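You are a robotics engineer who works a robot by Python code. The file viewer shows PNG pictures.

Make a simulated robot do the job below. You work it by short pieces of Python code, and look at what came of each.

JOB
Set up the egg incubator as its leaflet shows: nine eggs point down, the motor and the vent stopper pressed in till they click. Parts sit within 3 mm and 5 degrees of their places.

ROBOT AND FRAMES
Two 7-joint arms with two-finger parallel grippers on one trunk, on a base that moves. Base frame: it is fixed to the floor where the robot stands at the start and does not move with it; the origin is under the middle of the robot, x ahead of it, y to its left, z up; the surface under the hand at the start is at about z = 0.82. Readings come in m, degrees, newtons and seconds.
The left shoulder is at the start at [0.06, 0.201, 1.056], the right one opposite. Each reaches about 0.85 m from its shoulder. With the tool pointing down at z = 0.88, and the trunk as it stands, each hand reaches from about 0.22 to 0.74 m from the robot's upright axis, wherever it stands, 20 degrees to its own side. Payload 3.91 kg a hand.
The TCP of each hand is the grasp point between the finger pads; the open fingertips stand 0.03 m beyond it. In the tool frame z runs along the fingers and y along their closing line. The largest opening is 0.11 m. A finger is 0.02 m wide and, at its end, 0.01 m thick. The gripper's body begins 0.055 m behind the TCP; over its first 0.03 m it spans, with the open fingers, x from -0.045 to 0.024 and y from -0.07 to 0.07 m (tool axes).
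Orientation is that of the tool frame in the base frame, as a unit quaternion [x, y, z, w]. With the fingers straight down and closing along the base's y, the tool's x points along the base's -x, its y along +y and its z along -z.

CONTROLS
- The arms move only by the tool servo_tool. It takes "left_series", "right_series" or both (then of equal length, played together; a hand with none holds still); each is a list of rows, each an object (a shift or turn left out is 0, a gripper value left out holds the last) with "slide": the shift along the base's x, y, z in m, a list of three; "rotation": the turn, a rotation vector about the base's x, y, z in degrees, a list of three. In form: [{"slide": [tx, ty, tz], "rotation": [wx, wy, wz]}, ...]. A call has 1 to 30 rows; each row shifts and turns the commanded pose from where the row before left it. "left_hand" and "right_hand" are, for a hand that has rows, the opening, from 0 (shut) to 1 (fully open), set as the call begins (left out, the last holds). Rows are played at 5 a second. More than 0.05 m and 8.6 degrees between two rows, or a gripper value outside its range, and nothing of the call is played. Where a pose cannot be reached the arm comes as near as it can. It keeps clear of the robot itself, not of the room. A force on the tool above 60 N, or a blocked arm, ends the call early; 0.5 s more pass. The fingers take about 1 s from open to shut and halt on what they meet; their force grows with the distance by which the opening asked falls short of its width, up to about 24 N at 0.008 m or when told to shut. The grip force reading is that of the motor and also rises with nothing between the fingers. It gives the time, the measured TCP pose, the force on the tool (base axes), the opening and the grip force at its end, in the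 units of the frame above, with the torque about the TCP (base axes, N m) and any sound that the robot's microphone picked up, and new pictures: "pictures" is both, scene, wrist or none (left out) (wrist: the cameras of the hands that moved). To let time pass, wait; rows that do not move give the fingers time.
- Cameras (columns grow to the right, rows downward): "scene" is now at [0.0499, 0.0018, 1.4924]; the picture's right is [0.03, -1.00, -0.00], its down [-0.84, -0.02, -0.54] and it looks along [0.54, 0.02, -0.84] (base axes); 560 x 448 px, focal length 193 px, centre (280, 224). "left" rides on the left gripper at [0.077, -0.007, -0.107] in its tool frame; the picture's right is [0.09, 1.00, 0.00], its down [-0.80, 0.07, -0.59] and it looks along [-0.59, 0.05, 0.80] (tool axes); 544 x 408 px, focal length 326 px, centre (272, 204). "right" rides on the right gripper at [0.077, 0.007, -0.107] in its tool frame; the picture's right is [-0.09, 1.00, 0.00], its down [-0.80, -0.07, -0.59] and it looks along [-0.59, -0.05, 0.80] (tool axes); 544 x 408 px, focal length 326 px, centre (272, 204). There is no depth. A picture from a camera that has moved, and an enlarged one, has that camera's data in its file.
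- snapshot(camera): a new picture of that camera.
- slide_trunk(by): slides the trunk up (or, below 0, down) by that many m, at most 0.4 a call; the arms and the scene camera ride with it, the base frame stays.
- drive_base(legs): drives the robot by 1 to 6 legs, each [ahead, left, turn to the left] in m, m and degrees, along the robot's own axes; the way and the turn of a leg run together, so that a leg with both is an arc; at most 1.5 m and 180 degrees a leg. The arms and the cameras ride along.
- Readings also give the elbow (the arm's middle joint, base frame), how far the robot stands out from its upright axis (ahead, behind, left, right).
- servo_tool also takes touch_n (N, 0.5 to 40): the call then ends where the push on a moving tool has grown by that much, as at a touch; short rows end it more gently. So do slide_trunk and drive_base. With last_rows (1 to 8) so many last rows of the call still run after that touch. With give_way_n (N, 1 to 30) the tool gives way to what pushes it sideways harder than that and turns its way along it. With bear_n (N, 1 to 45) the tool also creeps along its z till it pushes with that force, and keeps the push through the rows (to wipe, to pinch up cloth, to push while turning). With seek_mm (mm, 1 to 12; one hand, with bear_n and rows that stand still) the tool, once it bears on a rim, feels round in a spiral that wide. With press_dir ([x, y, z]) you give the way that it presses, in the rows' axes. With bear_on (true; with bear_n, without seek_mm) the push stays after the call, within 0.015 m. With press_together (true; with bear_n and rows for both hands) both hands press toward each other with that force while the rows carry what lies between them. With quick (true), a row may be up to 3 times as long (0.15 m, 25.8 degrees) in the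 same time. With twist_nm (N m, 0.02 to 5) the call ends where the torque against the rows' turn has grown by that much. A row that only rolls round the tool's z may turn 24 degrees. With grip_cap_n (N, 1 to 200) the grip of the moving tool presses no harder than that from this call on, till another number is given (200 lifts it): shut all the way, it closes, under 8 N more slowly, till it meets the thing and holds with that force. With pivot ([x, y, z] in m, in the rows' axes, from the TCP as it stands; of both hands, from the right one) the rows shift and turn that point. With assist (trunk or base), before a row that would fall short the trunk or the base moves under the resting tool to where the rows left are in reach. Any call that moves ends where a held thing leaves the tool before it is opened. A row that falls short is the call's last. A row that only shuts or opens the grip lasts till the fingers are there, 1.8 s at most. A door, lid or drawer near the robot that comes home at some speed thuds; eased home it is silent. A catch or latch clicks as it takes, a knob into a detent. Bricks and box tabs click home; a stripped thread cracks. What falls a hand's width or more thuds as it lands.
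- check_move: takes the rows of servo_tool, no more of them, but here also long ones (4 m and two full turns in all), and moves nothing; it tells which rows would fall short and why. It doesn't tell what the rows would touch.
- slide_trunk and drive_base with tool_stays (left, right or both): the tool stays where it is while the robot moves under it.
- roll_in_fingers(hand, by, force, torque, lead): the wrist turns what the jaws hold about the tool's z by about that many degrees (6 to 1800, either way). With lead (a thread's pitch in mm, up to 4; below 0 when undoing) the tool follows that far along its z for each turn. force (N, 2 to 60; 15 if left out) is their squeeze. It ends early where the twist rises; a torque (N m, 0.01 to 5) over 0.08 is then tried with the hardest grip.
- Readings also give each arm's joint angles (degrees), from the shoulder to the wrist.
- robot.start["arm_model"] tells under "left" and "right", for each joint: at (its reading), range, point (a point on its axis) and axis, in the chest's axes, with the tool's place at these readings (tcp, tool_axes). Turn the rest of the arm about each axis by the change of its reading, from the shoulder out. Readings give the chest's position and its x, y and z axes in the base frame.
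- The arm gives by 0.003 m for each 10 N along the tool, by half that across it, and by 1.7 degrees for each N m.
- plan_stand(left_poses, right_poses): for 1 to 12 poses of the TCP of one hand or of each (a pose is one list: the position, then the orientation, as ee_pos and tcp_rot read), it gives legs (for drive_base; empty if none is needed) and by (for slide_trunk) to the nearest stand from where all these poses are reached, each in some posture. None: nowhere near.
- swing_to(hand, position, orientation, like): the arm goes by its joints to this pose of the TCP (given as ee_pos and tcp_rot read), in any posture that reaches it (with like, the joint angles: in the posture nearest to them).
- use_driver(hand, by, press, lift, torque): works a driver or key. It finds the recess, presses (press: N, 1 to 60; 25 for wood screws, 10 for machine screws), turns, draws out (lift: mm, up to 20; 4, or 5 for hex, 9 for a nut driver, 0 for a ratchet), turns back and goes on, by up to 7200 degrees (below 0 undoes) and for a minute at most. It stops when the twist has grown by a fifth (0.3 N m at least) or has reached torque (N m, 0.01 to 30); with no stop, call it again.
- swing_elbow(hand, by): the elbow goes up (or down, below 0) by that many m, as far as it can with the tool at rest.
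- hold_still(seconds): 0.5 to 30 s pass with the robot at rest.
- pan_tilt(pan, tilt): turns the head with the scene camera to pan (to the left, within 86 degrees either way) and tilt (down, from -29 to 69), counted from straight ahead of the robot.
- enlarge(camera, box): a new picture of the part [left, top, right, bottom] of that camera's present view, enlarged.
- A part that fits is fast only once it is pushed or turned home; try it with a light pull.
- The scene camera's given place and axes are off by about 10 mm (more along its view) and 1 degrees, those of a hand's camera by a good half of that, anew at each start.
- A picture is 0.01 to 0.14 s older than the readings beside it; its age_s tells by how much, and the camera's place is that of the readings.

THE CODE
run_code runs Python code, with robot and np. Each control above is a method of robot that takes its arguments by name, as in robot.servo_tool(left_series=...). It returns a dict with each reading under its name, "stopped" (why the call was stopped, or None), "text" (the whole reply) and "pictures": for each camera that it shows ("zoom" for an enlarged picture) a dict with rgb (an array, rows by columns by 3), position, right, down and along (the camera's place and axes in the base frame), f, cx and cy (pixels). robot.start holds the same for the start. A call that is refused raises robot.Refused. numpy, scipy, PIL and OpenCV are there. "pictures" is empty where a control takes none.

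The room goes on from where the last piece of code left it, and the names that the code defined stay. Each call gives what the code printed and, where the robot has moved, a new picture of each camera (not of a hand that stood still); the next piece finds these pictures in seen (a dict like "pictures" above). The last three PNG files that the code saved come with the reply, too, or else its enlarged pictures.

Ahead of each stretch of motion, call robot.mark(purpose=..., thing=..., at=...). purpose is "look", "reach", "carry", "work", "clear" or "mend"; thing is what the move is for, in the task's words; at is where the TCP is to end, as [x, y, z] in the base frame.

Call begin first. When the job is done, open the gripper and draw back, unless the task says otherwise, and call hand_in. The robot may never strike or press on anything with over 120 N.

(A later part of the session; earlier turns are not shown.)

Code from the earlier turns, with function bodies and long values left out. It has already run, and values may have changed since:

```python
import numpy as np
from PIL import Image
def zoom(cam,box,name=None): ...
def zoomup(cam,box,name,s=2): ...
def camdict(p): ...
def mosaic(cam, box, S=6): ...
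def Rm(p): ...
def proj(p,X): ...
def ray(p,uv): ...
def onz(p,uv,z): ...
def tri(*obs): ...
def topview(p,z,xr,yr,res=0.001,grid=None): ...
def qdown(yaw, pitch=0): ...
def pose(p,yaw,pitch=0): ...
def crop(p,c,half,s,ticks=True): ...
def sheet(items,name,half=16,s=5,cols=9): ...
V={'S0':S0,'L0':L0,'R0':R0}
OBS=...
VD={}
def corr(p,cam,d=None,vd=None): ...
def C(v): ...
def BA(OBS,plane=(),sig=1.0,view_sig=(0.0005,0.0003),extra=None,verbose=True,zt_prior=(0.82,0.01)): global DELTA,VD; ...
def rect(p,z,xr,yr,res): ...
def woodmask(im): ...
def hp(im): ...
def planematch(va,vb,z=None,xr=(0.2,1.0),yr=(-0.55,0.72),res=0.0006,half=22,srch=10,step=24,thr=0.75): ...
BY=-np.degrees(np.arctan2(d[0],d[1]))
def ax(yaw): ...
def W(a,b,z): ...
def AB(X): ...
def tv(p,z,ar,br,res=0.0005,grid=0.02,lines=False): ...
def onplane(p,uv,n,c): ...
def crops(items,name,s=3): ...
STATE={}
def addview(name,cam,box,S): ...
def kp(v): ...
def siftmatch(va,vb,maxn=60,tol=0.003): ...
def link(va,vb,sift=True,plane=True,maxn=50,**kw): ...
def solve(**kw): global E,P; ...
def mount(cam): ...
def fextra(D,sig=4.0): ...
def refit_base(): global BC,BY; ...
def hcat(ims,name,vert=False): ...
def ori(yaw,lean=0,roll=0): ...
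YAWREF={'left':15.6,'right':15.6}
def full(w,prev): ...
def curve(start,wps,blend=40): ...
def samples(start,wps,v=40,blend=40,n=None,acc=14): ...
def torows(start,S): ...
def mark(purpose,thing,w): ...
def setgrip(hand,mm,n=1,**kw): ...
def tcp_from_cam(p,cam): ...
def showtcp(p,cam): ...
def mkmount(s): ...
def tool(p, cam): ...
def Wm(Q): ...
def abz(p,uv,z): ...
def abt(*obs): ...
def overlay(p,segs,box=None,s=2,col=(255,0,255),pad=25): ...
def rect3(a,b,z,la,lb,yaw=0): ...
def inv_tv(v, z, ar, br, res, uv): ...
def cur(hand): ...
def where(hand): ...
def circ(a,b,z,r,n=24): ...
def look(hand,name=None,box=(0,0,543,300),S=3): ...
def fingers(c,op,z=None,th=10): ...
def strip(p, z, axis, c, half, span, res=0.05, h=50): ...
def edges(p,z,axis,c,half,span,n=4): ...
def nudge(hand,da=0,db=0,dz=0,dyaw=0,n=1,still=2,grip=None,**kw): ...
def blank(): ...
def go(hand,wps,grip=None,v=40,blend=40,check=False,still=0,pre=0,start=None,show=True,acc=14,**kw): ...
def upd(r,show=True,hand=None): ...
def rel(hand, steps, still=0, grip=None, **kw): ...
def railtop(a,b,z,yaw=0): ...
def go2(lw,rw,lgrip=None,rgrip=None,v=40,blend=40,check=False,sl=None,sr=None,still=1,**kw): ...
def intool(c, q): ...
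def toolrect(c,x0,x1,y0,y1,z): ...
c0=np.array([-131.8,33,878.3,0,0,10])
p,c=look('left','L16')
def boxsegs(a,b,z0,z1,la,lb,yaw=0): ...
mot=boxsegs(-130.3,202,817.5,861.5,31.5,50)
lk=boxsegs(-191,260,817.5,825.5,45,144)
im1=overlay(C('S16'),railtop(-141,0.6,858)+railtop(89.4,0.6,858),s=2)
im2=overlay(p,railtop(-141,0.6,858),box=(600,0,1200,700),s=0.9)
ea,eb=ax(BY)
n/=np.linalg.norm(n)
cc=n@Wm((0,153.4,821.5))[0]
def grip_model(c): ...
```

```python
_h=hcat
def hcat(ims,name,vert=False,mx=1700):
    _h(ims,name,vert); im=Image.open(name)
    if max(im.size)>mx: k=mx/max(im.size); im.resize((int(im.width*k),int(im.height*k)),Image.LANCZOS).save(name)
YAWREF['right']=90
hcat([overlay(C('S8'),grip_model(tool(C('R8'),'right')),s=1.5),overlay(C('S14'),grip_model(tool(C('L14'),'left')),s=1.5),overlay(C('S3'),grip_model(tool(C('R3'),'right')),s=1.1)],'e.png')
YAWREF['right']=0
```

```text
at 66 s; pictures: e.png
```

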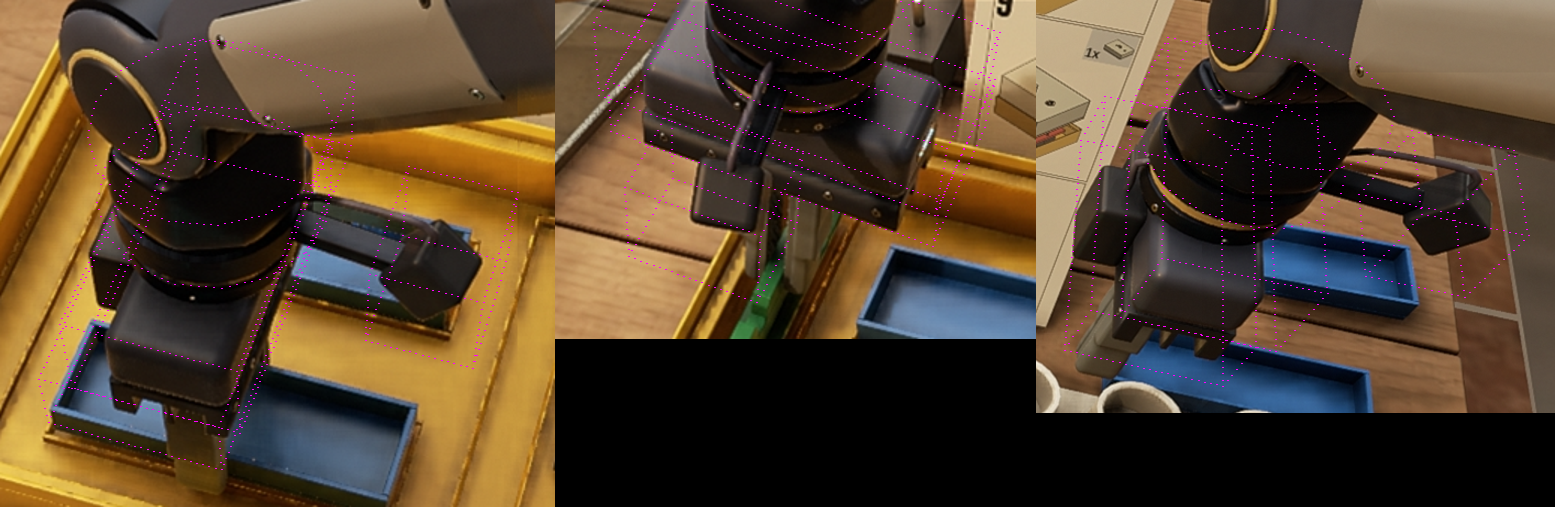

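```python
x0=np.array(STATE['robot x, y, heading']); tg=Wm((-20,-484,0))[0][:2]; th=np.radians(BY-16-x0[2])
d=tg-x0[:2]; h=np.radians(x0[2])+th/2
u=np.array([[np.cos(h),np.sin(h)],[-np.sin(h),np.cos(h)]])@d/(np.sin(th/2)/(th/2)); print(AB([x0[0],x0[1],0]),u,np.degrees(th))
mark('reach','motor',(-133,209.4,864))
r=upd(robot.drive_base(legs=[[float(u[0]),float(u[1]),float(np.degrees(th))]]))
x1=r['robot x, y, heading']; print(x1,AB([x1[0],x1[1],0]),r['chest position'])
YAWREF['left']=YAWREF['right']=-31
addview('S17','scene',[90,90,420,320],6); addview('L17','left',[0,0,543,300],3); addview('R17','right',[0,0,543,300],3)
hcat([Image.fromarray(V['S17']['rgb'])],'a.png')
```

```text
[ 0.1445 -0.4787  0.    ] [-0.0058  0.1666] -31.725378593750143
left ab [ 18.2  96.2 988.2] ypr [-31.8   0.    0.4] open 0.0114 gf 0.1 Fabz [ 0.6 -0.   0.5] Tabz [-0.01  0.03 -0.02] q [-11  45   4  71 -24  71   8]
right ab [ 312.2 -145.   966.8] ypr [-31.2   0.3  -0.1] open 0.0238 gf 0.1 Fabz [ 0.2 -0.1  1.1] Tabz [0.01 0.   0.  ] q [-24  21 -25 110 -14  51  24]
t 68.2 stopped None 
[0.1279, 0.2479, -31.4] [-0.0207 -0.4811  0.    ] [0.1294, 0.2458, 1.0564]
at 68 s; pictures: scene, right, left, a.png
```

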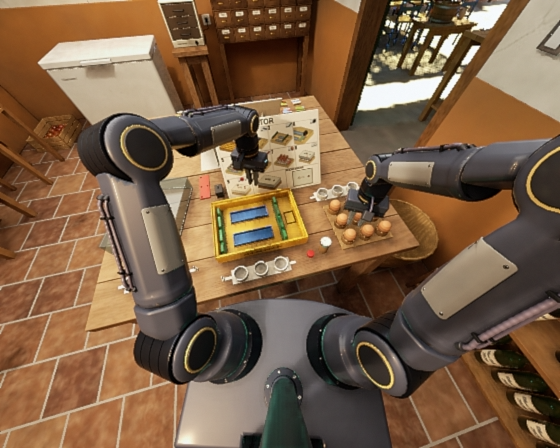

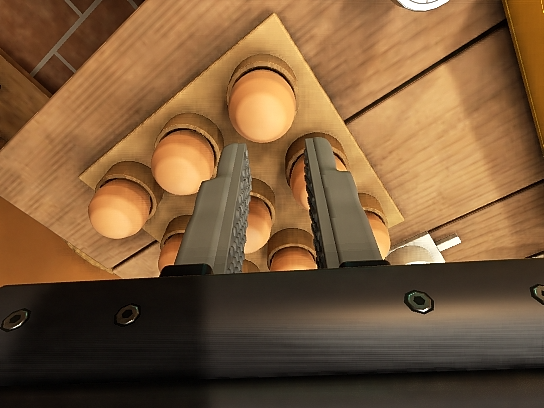

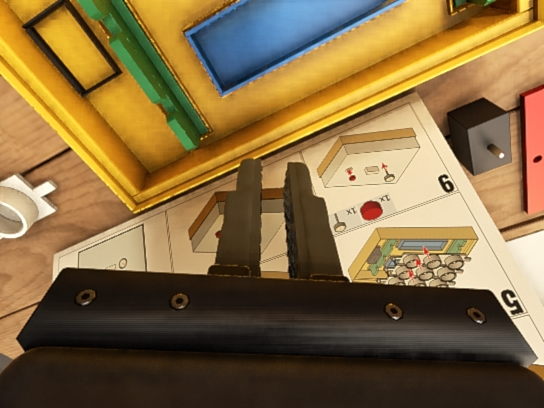

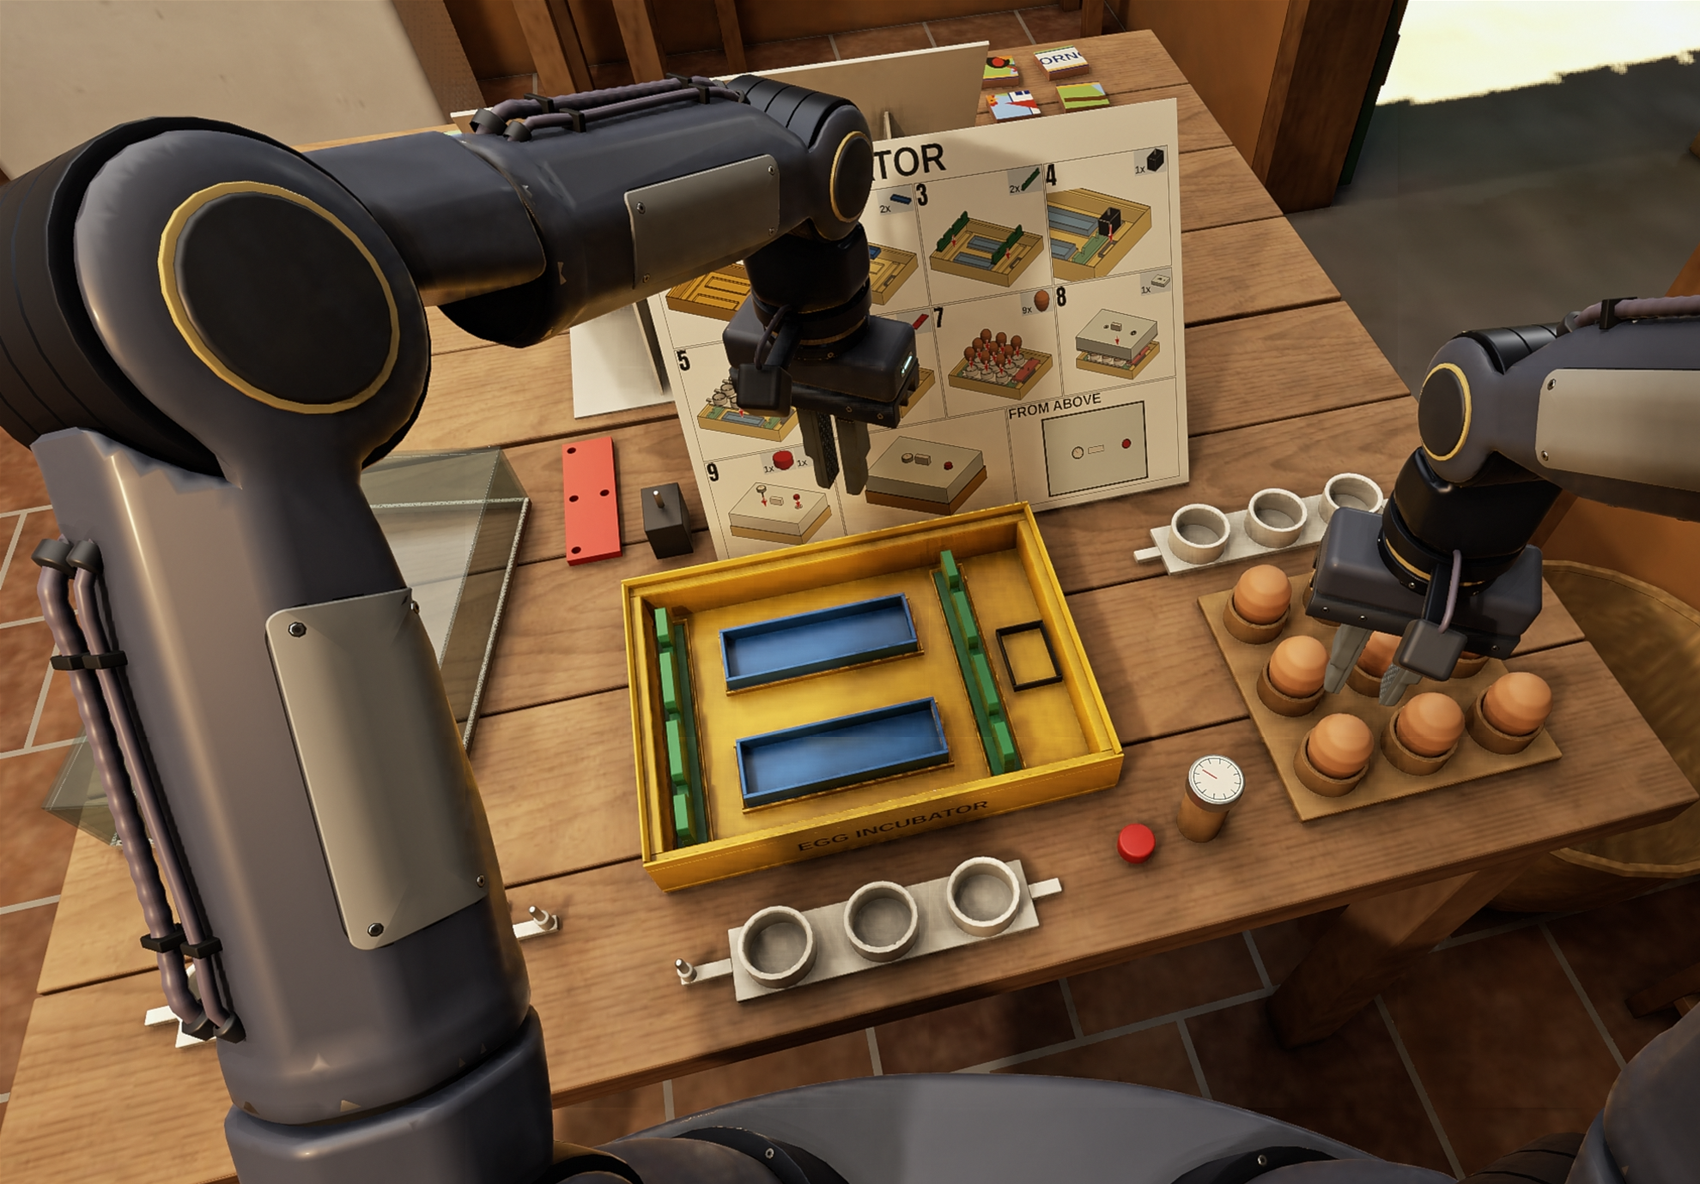

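```python
for pr in [('S17','S10'),('S17','S0'),('S17','L1'),('S17','R1'),('L17','S10'),('L17','S17'),('R17','S10'),('R17','S17'),('S10','S1'),('S10','L1')]: link(*pr,sift=False,srch=14,step=14,half=16,maxn=25)
solve(extra=fextra,sig=0.5,view_sig=(0.0015,0.0008))
for v in ('S10','S17','L17','R17','L1','S1'): print(v,np.degrees(VD[v][:3]).round(3),(VD[v][3:]*1e3).round(2))
mot=boxsegs(-133,209.4,817.5,853.5,32,50)+[np.array([[-133,209.4,853.5],[-133,209.4,871.5]])]; lk=boxsegs(-199.5,269,817.5,823.5,45,146)
hcat([overlay(C('S17'),mot+lk,s=3),overlay(C('S10'),mot+lk,s=3),overlay(C('L17'),mot,s=2)],'a.png')
hcat([overlay(C('S17'),railtop(-141,0.6,858)+railtop(89.4,0.6,858)+[rect3(133.2,0.7,832,39.5,57.3),rect3(0,0,869.5,331,246)],s=2)],'b.png')
```

```text
S17 S10 25 0 | S17 S0 25 0 | S17 L1 25 0 | S17 R1 25 0 | L17 S10 25 0 | L17 S17 25 0 | R17 S10 25 0 | R17 S17 25 0 | S10 S1 25 0 | S10 L1 25 0 | scene deg [ 0.15  0.48 -0.02] mm [-4.1  0.4 14.1] sd [0.05 0.06 0.07] [0.7 0.6 0.9]
left deg [ 0.18 -0.96 -0.07] mm [-3.  -6.9 -6.9] sd [0.06 0.06 0.07] [0.3 0.3 0.6]
right deg [-0.05  0.13  0.5 ] mm [-1.6 -0.5 12.5] sd [0.06 0.07 0.07] [0.3 0.3 0.5]
table z 0.8175 0.0006 n 1127 median err 0.11 cost 442
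S10 [-0.012  0.001  0.018] [0.08 0.2  0.14]
S17 [-0.022 -0.003 -0.   ] [-0.16  0.32  0.07]
L17 [ 0.051 -0.012 -0.055] [ 0.76  0.17 -0.22]
R17 [ 0.07   0.011 -0.032] [ 0.33  0.35 -0.85]
L1 [ 0.025 -0.009 -0.027] [-0.44  0.78  0.06]
S1 [0.004 0.001 0.   ] [-0.03 -0.06  0.03]
at 68 s; pictures: a.png, b.png
```

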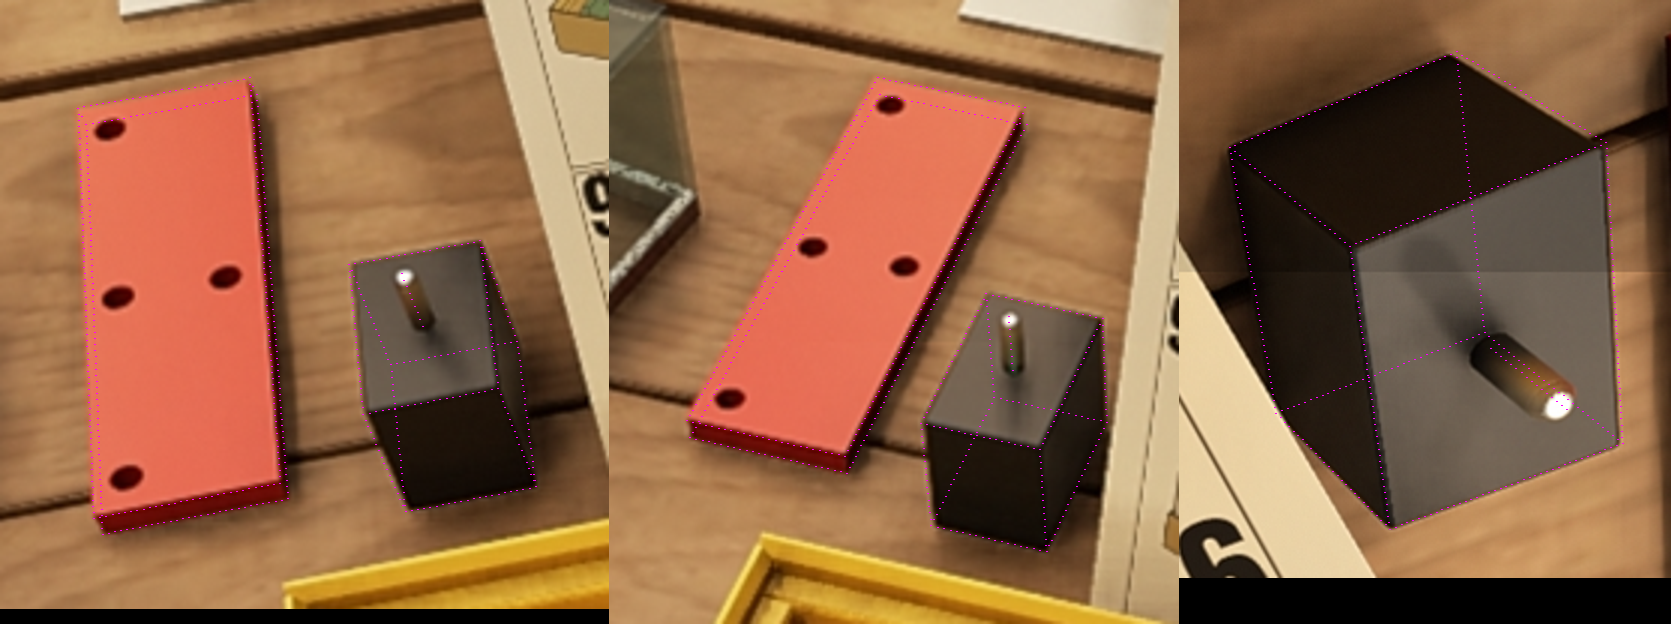

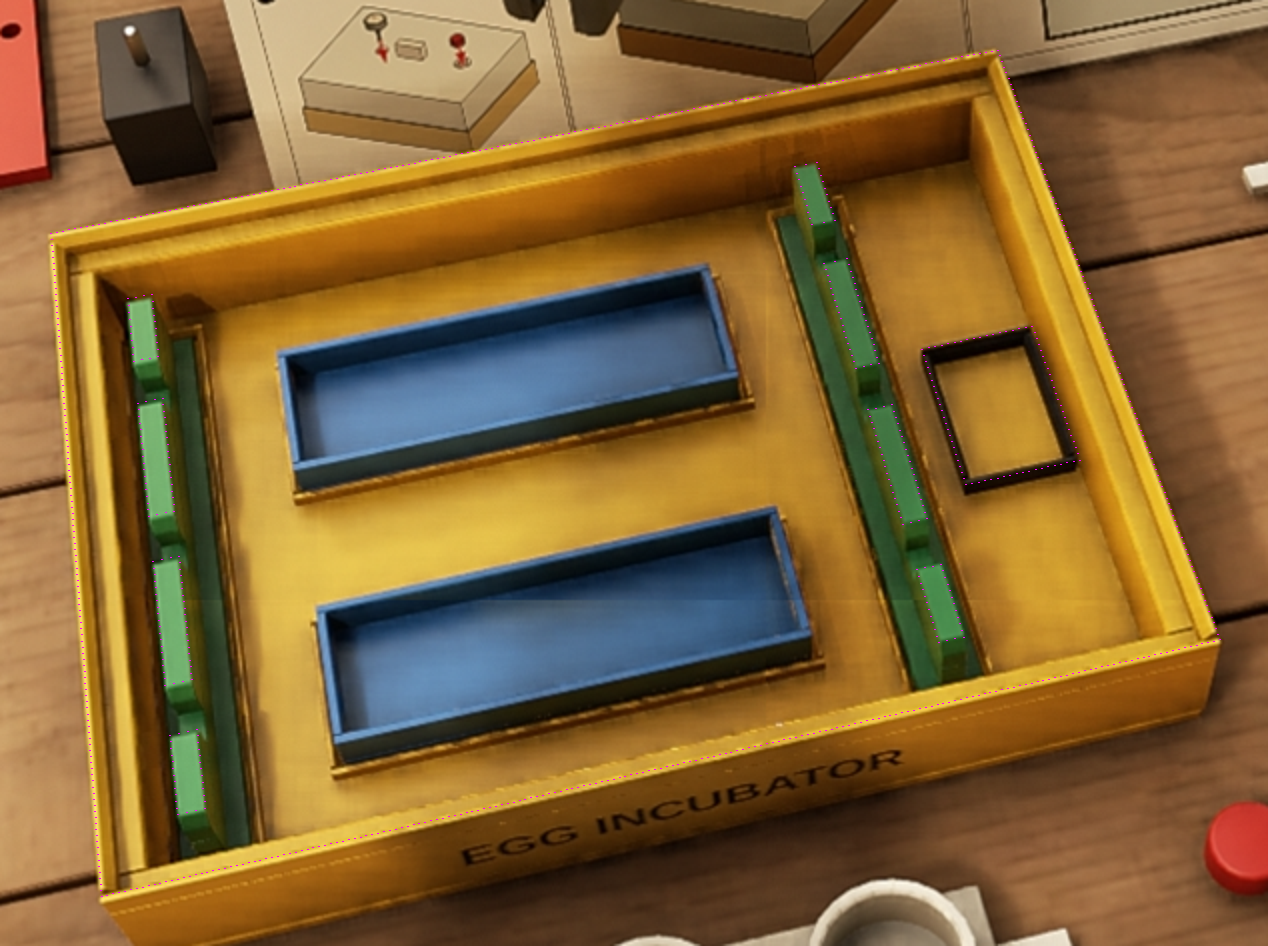

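```python
lw=[(-125,130,965,80,-6,0),(-135.3,209.4,935,90,-8,0),(-135.3,209.4,908,90,-8,0)]; rw=[(375.5,70,955,-3,0,0),(375.5,81,905,0,0,0)]
sl=tool(C('L17'),'left'); sr=tool(C('R17'),'right'); print(sl,sr)
go2(lw+[(-135.3,209.4,862,90,-8,0)],rw,sl=sl,sr=sr,check=True)
mark('reach','motor',(-135.3,209.4,862))
r=go2(lw,rw,sl=sl,sr=sr,lgrip=68,rgrip=59,blend=(30,25))
p,c=look('left','L18'); addview('S18','scene',[90,90,420,320],6); pr_,cr=look('right','R18')
hcat([overlay(p,mot+fingers(c,68,853.5),box=(400,0,1300,850),s=0.9),Image.fromarray(V['S18']['rgb']).crop((500,150,1100,700)).resize((840,770))],'a.png')
```

```text
[ 16.601   94.9947 989.0501 -31.7493  -0.1265   0.265 ] [ 310.9063 -146.3004  965.9002  -31.2868   -0.0744   -0.1278]
22 every row is in reach
left ab [-134.6  208.6  907.8] ypr [90.   7.8 -0.2] open 0.0681 gf 0.1 Fabz [-0.1 -0.2 -0.4] Tabz [ 0.02 -0.    0.  ] q [  2  56 -19  54   4  66  92]
right ab [376.3  81.5 905. ] ypr [-0.5  0.   0.1] open 0.0587 gf 0.1 Fabz [-0.3 -0.2  0.3] Tabz [-0.01 -0.   -0.01] q [ -4  61 -12  49 -10  70 -14]
t 73.5 stopped None 
left at [-134.05  208.58  906.86   90.08   -7.7    -0.08]
right at [375.71  79.74 904.3   -0.42  -0.07   0.05]
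at 74 s; pictures: scene, right, left, a.png
```

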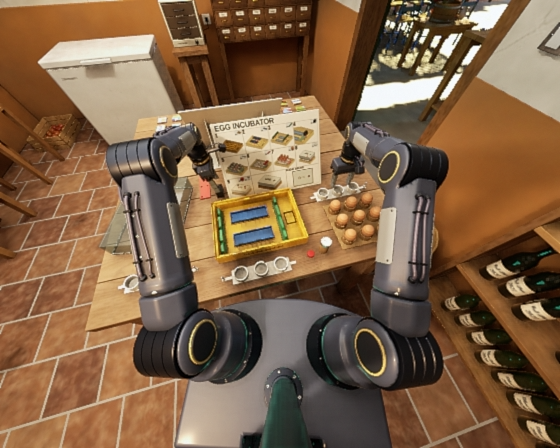

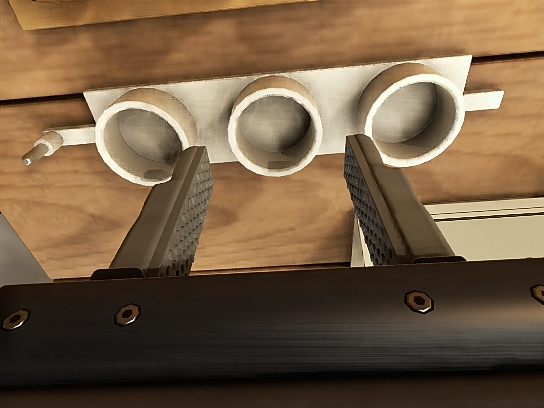

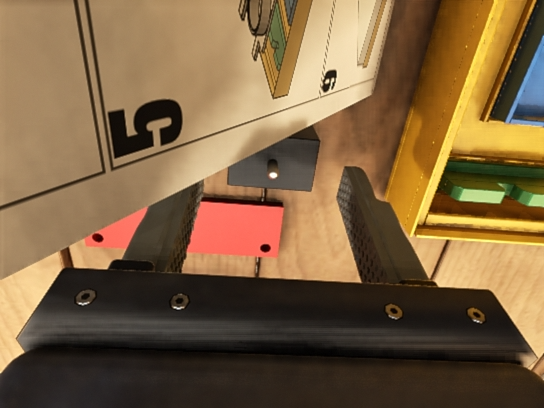

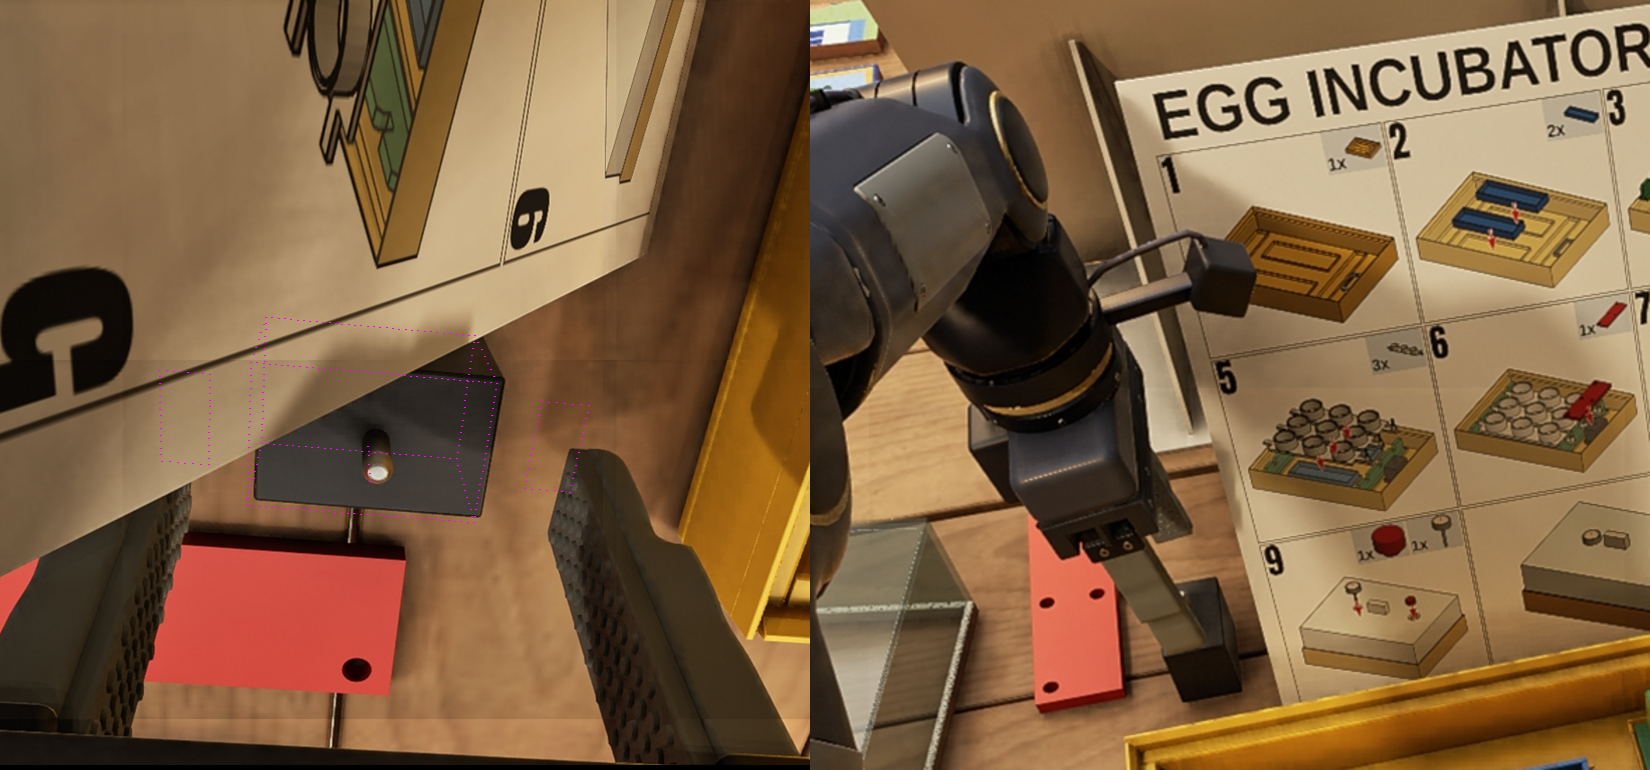

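```python
X,e=abt((p,(956.7,294.4)),(C('S18'),(820.7,537.9))); print(X,e,'plane z there',821.5+(X[1]-153.4)*1.64)
print('motor in this view',edges(p,853.5,'a',-149,5,(195,225),2),edges(p,853.5,'b',184.4,5,(-145,-122),2))
if abs(X[2]-(821.5+(X[1]-153.4)*1.64))<7:
    r=go('left',[(-134.0,208.4,885,90,-8,0),(-134.0,208.4,862,90,-8,0)],start=c,v=15,blend=5,touch_n=4,still=1)
    if not r['stopped']:
        r=setgrip('left',0); p,c=look('left','L19')
        overlay(p,[rect3(-131.8,208.4,853.5,32,50)],box=(400,0,1300,850),s=0.8).save('a.png')
```

```text
[-85.  197.  905.9] [0.49 0.49] plane z there 893.004
motor in this view [(-147.6, -166), (-147.1, 86)] [(182.8, -183), (183.3, 87)]
at 74 s; pictures: none, as the robot has not moved
```

```python
r=go('left',[(-137.0,208.1,888,90,-15,0),(-137.0,208.1,864.5,90,-15,0)],start=c,v=22,blend=5,touch_n=4,still=1)
if not r['stopped']:
    r=setgrip('left',0)
p,c=look('left','L19'); addview('S19','scene',[170,130,260,210],6)
hcat([overlay(p,[rect3(-131.6,208.2,853.5,32,50)],box=(400,0,1300,850),s=0.7),Image.fromarray(V['S19']['rgb'])],'a.png')
```

```text
left ab [-138.3  210.5  863.6] ypr [90.1 15.   0.2] open 0.0681 gf 0.1 Fabz [ 0.6  0.1 -0.4] Tabz [ 0.01 -0.01 -0.02] q [  8  58 -15  55   9  62  86]
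t 76.2 stopped None 
left ab [-138.   210.6  866.8] ypr [90.  15.1  0.1] open 0.0495 gf 24.3 Fabz [0.1 0.1 0.1] Tabz [-0.01  0.02 -0.02] q [  8  58 -15  55   9  62  86]
t 77.5 stopped None 
left at [-137.88  210.26  865.11   90.16  -15.22    0.24]
at 78 s; pictures: scene, left, a.png
```

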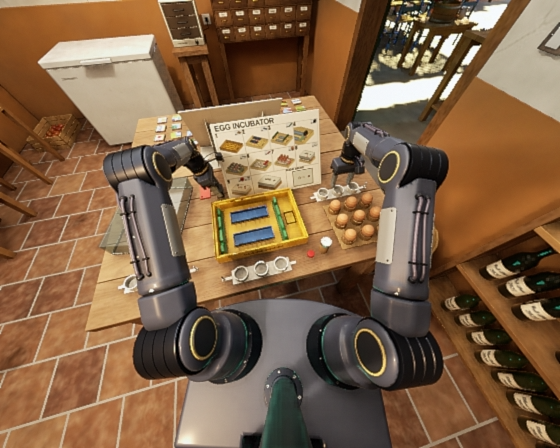

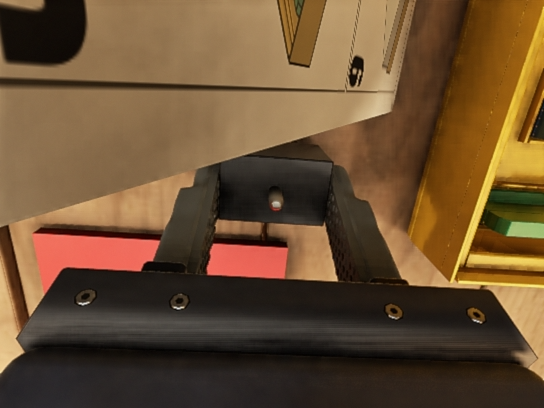

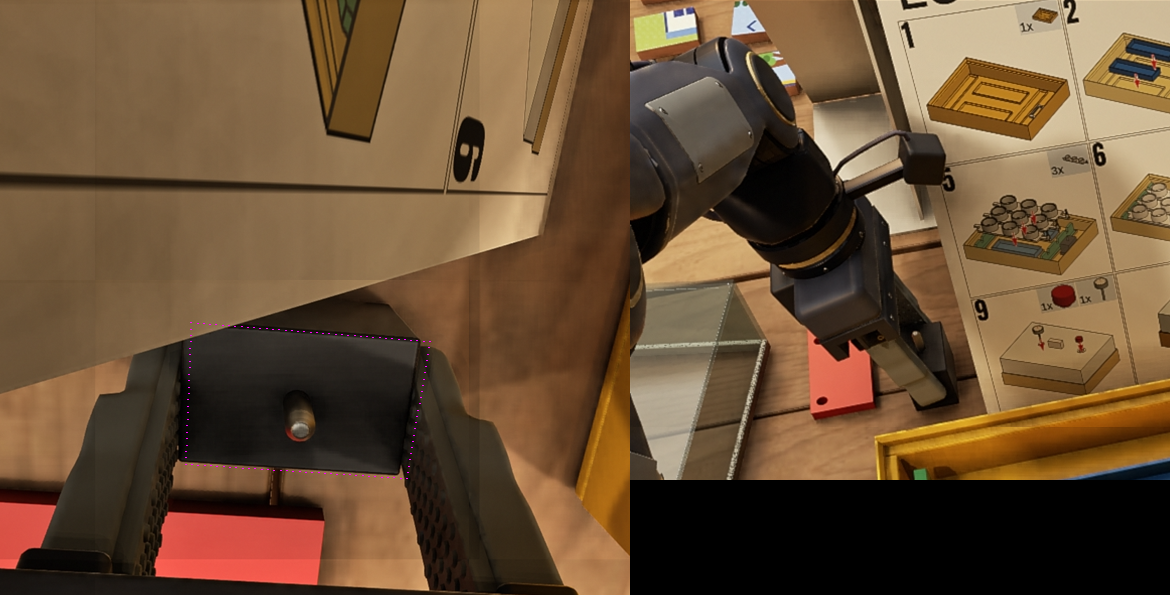

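```python
c0=np.array([-138,210,865,90.1,-15.1,0.1])
mark('carry','motor',(126.9,0.7,873.6))
wp=[(-140,200,935,90,-15,0),(-100,90,940,90,-15,0),(126.9,0.7,938,90,-15,0),(126.9,0.7,886,90,-15,0)]
go('left',wp,start=c0,check=True)
r=go('left',wp,start=c0,v=38,blend=[30,60,22],acc=9,still=1)
p,c=look('left','L20'); addview('S20','scene',[240,170,335,255],6)
mb=boxsegs(c[0]+6.3,c[1]-0.3,c[2]-47.6,c[2]-11.6,32,50,c[3]-90.16); sock=[rect3(133.2,0.7,832,39.5,57.3)]
hcat([overlay(p,mb[:1]+sock+railtop(89.4,0.6,858),box=(100,0,1500,850),s=0.8),overlay(C('S20'),mb+sock+railtop(89.4,0.6,858),s=2.3)],'a.png')
```

```text
14 rows: every row is in reach
left ab [128.3   0.4 888.7] ypr [90.1 15.   0.2] open 0.0495 gf 23.6 Fabz [-0.3  0.1 -1.2] Tabz [ 0.    0.   -0.03] q [-30  51 -14  91   8  37 121]
t 81.5 stopped None 
left at [127.23  -0.93 886.67  90.05 -15.13   0.12]
at 82 s; pictures: scene, left, a.png
```

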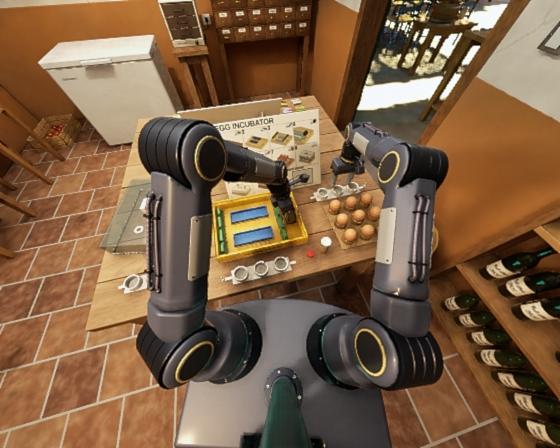

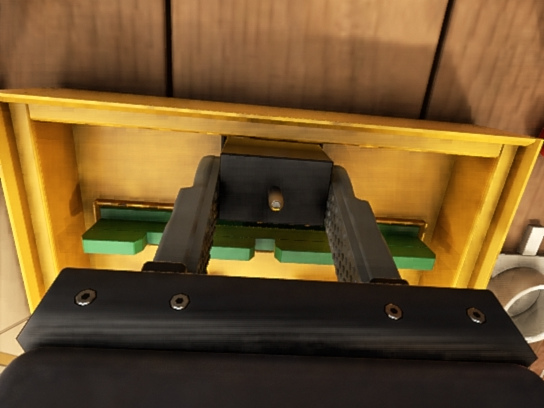

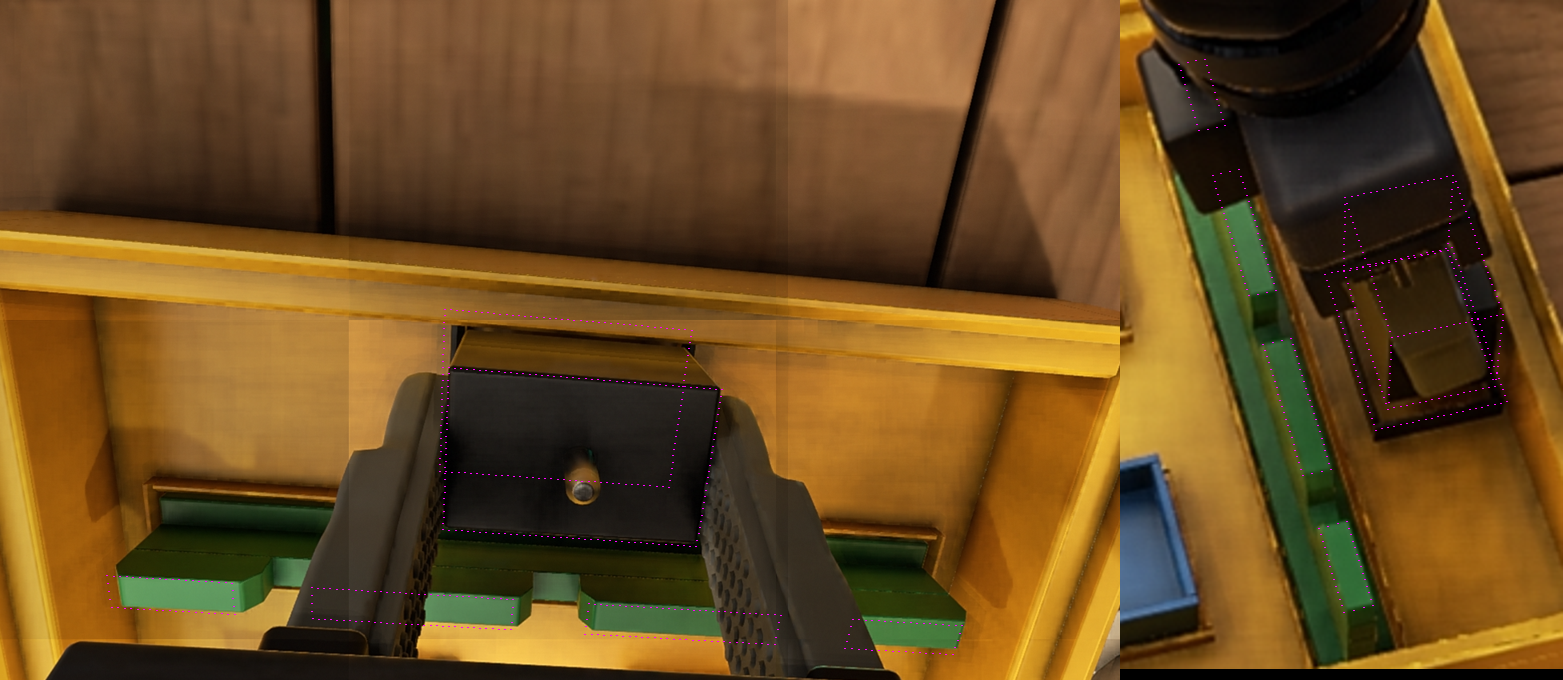

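```python
r=rel('left',[(0,0.5,-3),(0,0,-3),(0,0,-2),(0,0,-2),(0,0,-1.5),(0,0,-1.5),(0,0,-1.5)],touch_n=5)
p,c=look('left','L21')
mb=boxsegs(c[0]+6.3,c[1]-0.3,c[2]-47.6,c[2]-11.6,32,50,c[3]-90.16)
overlay(p,mb[:1]+sock+railtop(89.4,0.6,858),box=(500,300,1200,850),s=1).save('a.png')
```

```text
left ab [126.5   0.8 874.7] ypr [90. 15.  0.] open 0.0495 gf 23.8 Fabz [-1.8  0.3  3.3] Tabz [0.03 0.09 0.03] q [-30  52 -14  91   8  36 120]
t 83.1 stopped None 
left at [127.77   1.34 874.71  89.95 -15.05  -0.05]
at 83 s; pictures: scene, left, a.png
```

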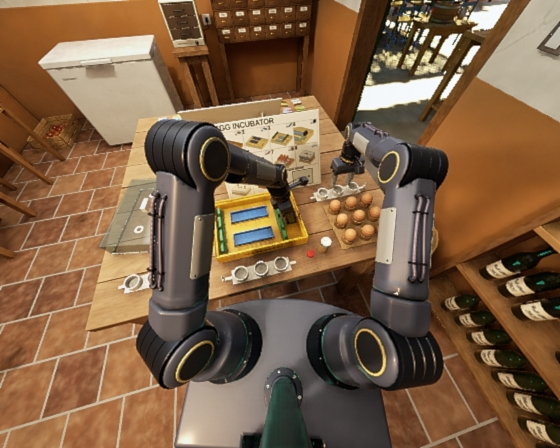

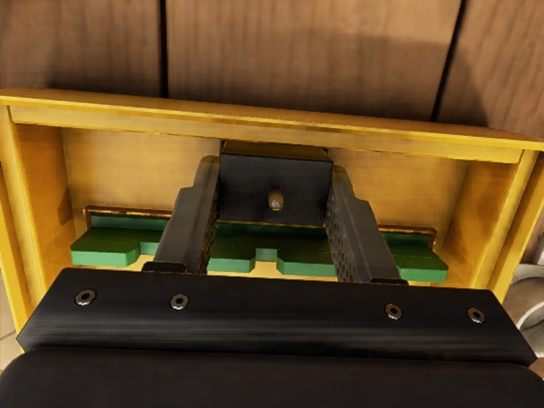

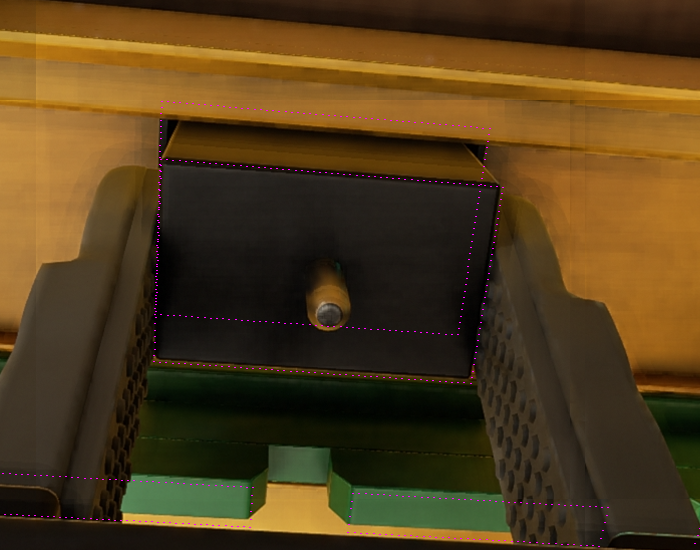

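```python
mark('work','motor',(126.9,0.7,872))
r=rel('left',[(0,0,-1.5)]*5,still=2,touch_n=25)
print([l for l in r['text'].split('\n') if 'sound' in l.lower() or 'click' in l.lower() or 'heard' in l.lower()])
c=where('left')
```

```text
left ab [125.3   1.  873.8] ypr [90.2 15.1  0.3] open 0.0495 gf 23.7 Fabz [-6.3 -5.2 20.4] Tabz [-0.17  0.12  0.02] q [-29  53 -14  91   8  36 120]
t 84.7 stopped None {'heard': 'snap'}
['heard: snap']
left at [127.03   0.23 873.32  90.14 -15.08   0.22]
at 85 s; pictures: scene
```

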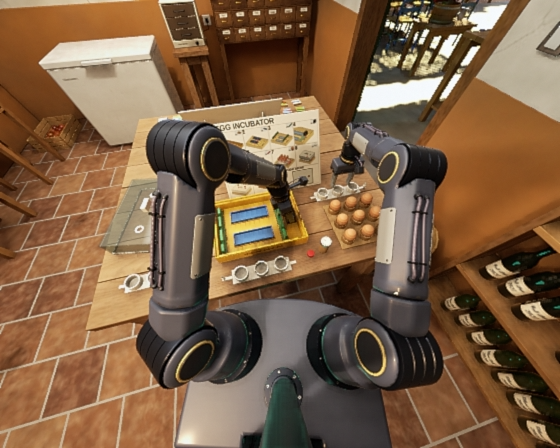

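```python
r=rel('left',[(0,0,4),(0,0,3),(0,0,1)],still=3)
c=where('left')
```

```text
left ab [125.3   1.  873.8] ypr [90.1 15.   0.2] open 0.0495 gf 24.2 Fabz [-5.4 -4.8  2.8] Tabz [ 0.18 -0.18  0.13] q [-29  53 -14  91   8  36 120]
t 86.0 stopped None 
left at [127.11   0.29 873.36  90.16 -15.04   0.26]
at 86 s; pictures: scene
```

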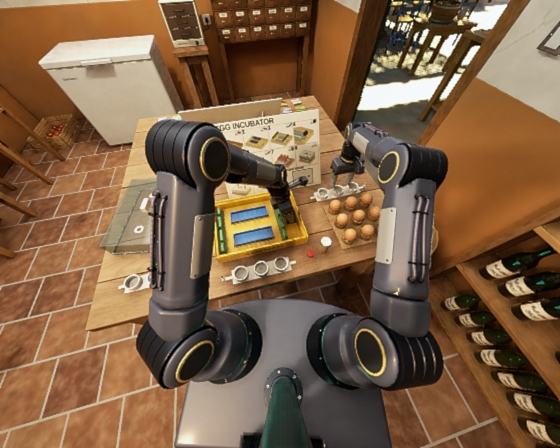

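```python
r=rel('left',[(-0.8,-0.7,1.5),(0,0,1.5)],still=3)
c=where('left')
```

```text
left ab [127.    0.  874.8] ypr [90. 15.  0.] open 0.0495 gf 24.3 Fabz [-0.5  0.4 -1.9] Tabz [-0.02 -0.01 -0.01] q [-30  52 -14  91   8  36 120]
t 87.7 stopped None {'heard': 'pop'}
left at [126.84  -0.84 874.28  90.07 -15.12   0.18]
at 88 s; pictures: scene
```

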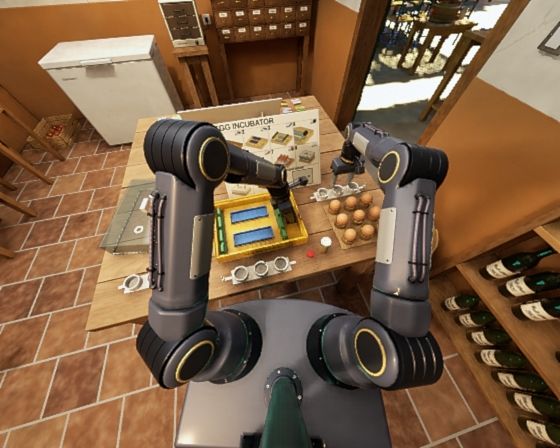

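```python
mark('mend','motor',(126.9,0.7,872))
r=rel('left',[(0,0,3),(0,0,4),(0,0,2)],still=1)
p,c=look('left','L22')
print('rail',edges(p,858,'a',93.4,4,(-98,-75),2),edges(p,858,'a',93.4,4,(75,95),2),'notch',edges(p,858,'b',9.2,4,(87,92),2),edges(p,858,'b',-8,4,(87,92),2))
zt=c[2]-11.6
print('motor top',edges(p,zt,'a',c[0]+6.3+16,4,(-20,20),2),edges(p,zt,'a',c[0]+6.3-16,4,(-20,20),2))
mb=boxsegs(c[0]+6.3,c[1]-0.3,c[2]-47.6,c[2]-11.6,32,50,c[3]-90.16)
overlay(p,mb[:1]+sock+railtop(89.4,0.6,858),box=(500,300,1200,850),s=1).save('a.png')
```

```text
left ab [127.3  -0.3 885.7] ypr [90.1 15.   0.2] open 0.0495 gf 23.8 Fabz [ 0.3  0.1 -1.5] Tabz [-0.01  0.03 -0.05] q [-30  51 -14  91   8  37 120]
t 88.6 stopped None 
left at [128.12  -0.71 884.69  90.07 -15.11   0.19]
rail [(95.9, -99)] [(95.2, -147)] notch [(5.4, -48), (8.4, 55)] [(-9.8, -47), (-5.7, 46)]
motor top [(149.9, -75), (150.9, 111)] [(118.8, 71), (119.4, 49)]
at 89 s; pictures: scene, left, a.png
```

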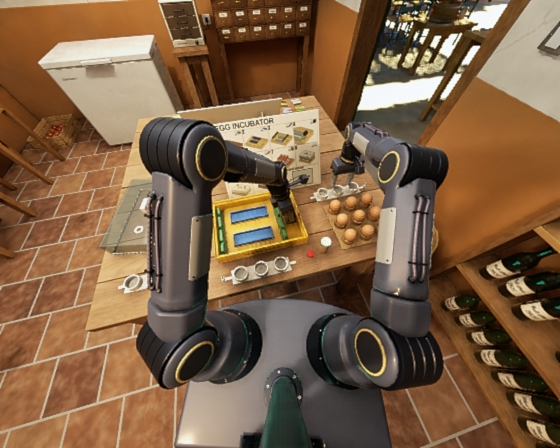

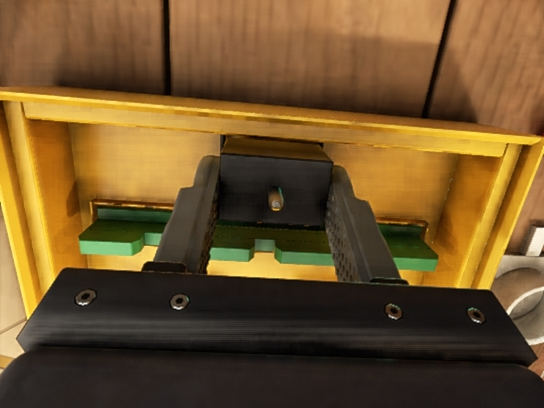

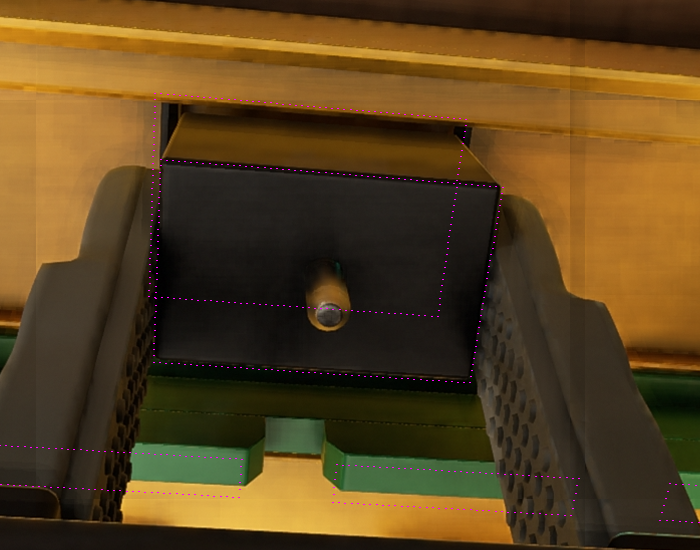

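```python
mark('work','motor',(126.9,0.7,872))
r=rel('left',[(0,0.2,-4),(0,0,-4),(0,0,-3)]+[(0,0,-1.5)]*8,still=2,touch_n=32)
c=where('left')
```

```text
left ab [125.4  -0.5 874.5] ypr [90.  15.4  0.1] open 0.0495 gf 23.7 Fabz [-4.8 -4.6 28.6] Tabz [ 0.1  -0.07 -0.04] q [-29  52 -14  91   8  35 119]
t 91.7 stopped stopped in row 13 (left hand): the force on the tool changed by as much as was asked; the commanded pose now lies on the row's line, as far along as the tool got {'heard': 'snap'}
left at [126.76  -0.58 874.74  90.04 -15.29   0.09]
at 92 s; pictures: scene, left
```

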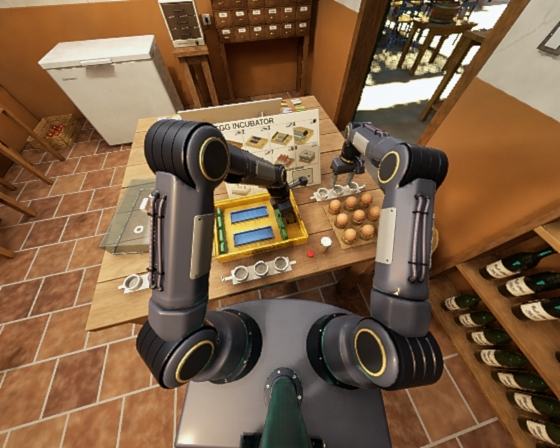

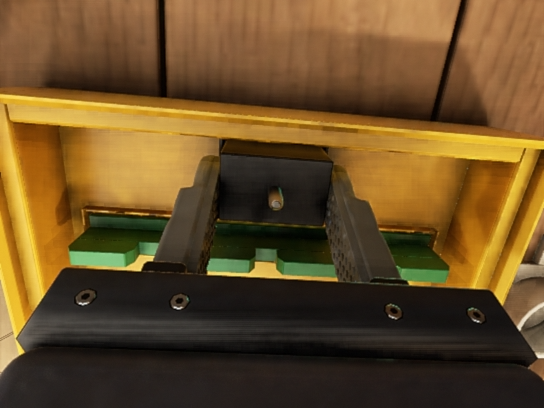

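```python
print(STATE['left_wrist_force'])
F=np.array(STATE['left_wrist_force'])
if abs(F[2])<6:
    r=rel('left',[(-0.3,-0.3,1.0)],still=2)
    for i in range(3):
        if r.get('heard') or r['left_mean force'][2]<-3.8: break
        r=rel('left',[(0,0,0.8)],still=2)
c=where('left')
```

```text
[-1.6, 2.2, -0.1]
left ab [125.4  -0.5 874.5] ypr [90.  15.4  0.1] open 0.0495 gf 23.6 Fabz [-2.  -2.1 -0.5] Tabz [ 0.07 -0.06  0.02] q [-29  52 -14  91   8  35 119]
t 92.4 stopped None 
left ab [125.4  -0.5 874.5] ypr [90.  15.4  0.1] open 0.0495 gf 24.0 Fabz [-1.4  0.4 -3.5] Tabz [ 0.08 -0.03 -0.02] q [-29  52 -14  91   8  35 119]
t 93.1 stopped None 
left ab [125.4  -0.5 874.5] ypr [90.  15.4  0.1] open 0.0495 gf 23.9 Fabz [ 0.9  0.  -7.3] Tabz [ 0.08 -0.03  0.04] q [-29  52 -14  92   8  35 119]
t 93.8 stopped None 
left at [126.77  -0.53 874.83  90.03 -15.3    0.07]
at 94 s; pictures: scene
```

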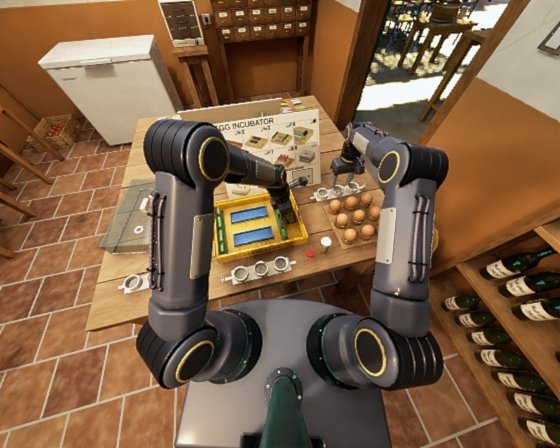

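```python
link('R18','S17',sift=False,srch=14,step=14,half=16,maxn=25); link('R18','R3',sift=False,srch=14,step=14,half=16,maxn=25);link('S18','S17',sift=False,srch=14,step=14,half=16,maxn=25)
solve(extra=fextra,sig=0.5,view_sig=(0.0015,0.0008),verbose=False) if False else None
P,E=BA(OBS,plane=('railRFR','railLFR'),extra=fextra,sig=0.5,view_sig=(0.0015,0.0008))
print(np.degrees(VD['R18'][:3]).round(3),(VD['R18'][3:]*1e3).round(2),tool(C('R18'),'right'))
hcat([tv(C('R18'),0.8235,(0.24,0.53),(0.045,0.125),0.00018,0.01),tv(C('R18'),0.8445,(0.24,0.53),(0.045,0.125),0.00018,0.01)],'a.png',vert=True)
hcat([tv(C(v),0.8235,(-0.23,-0.17),(0.19,0.35),0.0002,0.01) for v in('S17','S10','L1','L18')],'b.png')
```

```text
R18 S17 25 0 | R18 R3 8 0 | S18 S17 25 0 | scene deg [ 0.15  0.46 -0.04] mm [-4.3  0.4 14.1] sd [0.04 0.05 0.06] [0.7 0.6 0.8]
left deg [ 0.18 -0.95 -0.09] mm [-2.9 -6.9 -7. ] sd [0.06 0.06 0.07] [0.3 0.3 0.6]
right deg [-0.04  0.11  0.49] mm [-1.6 -0.6 12.5] sd [0.06 0.06 0.06] [0.3 0.3 0.5]
table z 0.8176 0.0006 n 1185 median err 0.11 cost 470
[ 0.029 -0.061  0.047] [0.47 0.42 0.48] [375.1771  80.4627 904.1965  -0.3466  -0.0426   0.0713]
at 94 s; pictures: a.png, b.png
```

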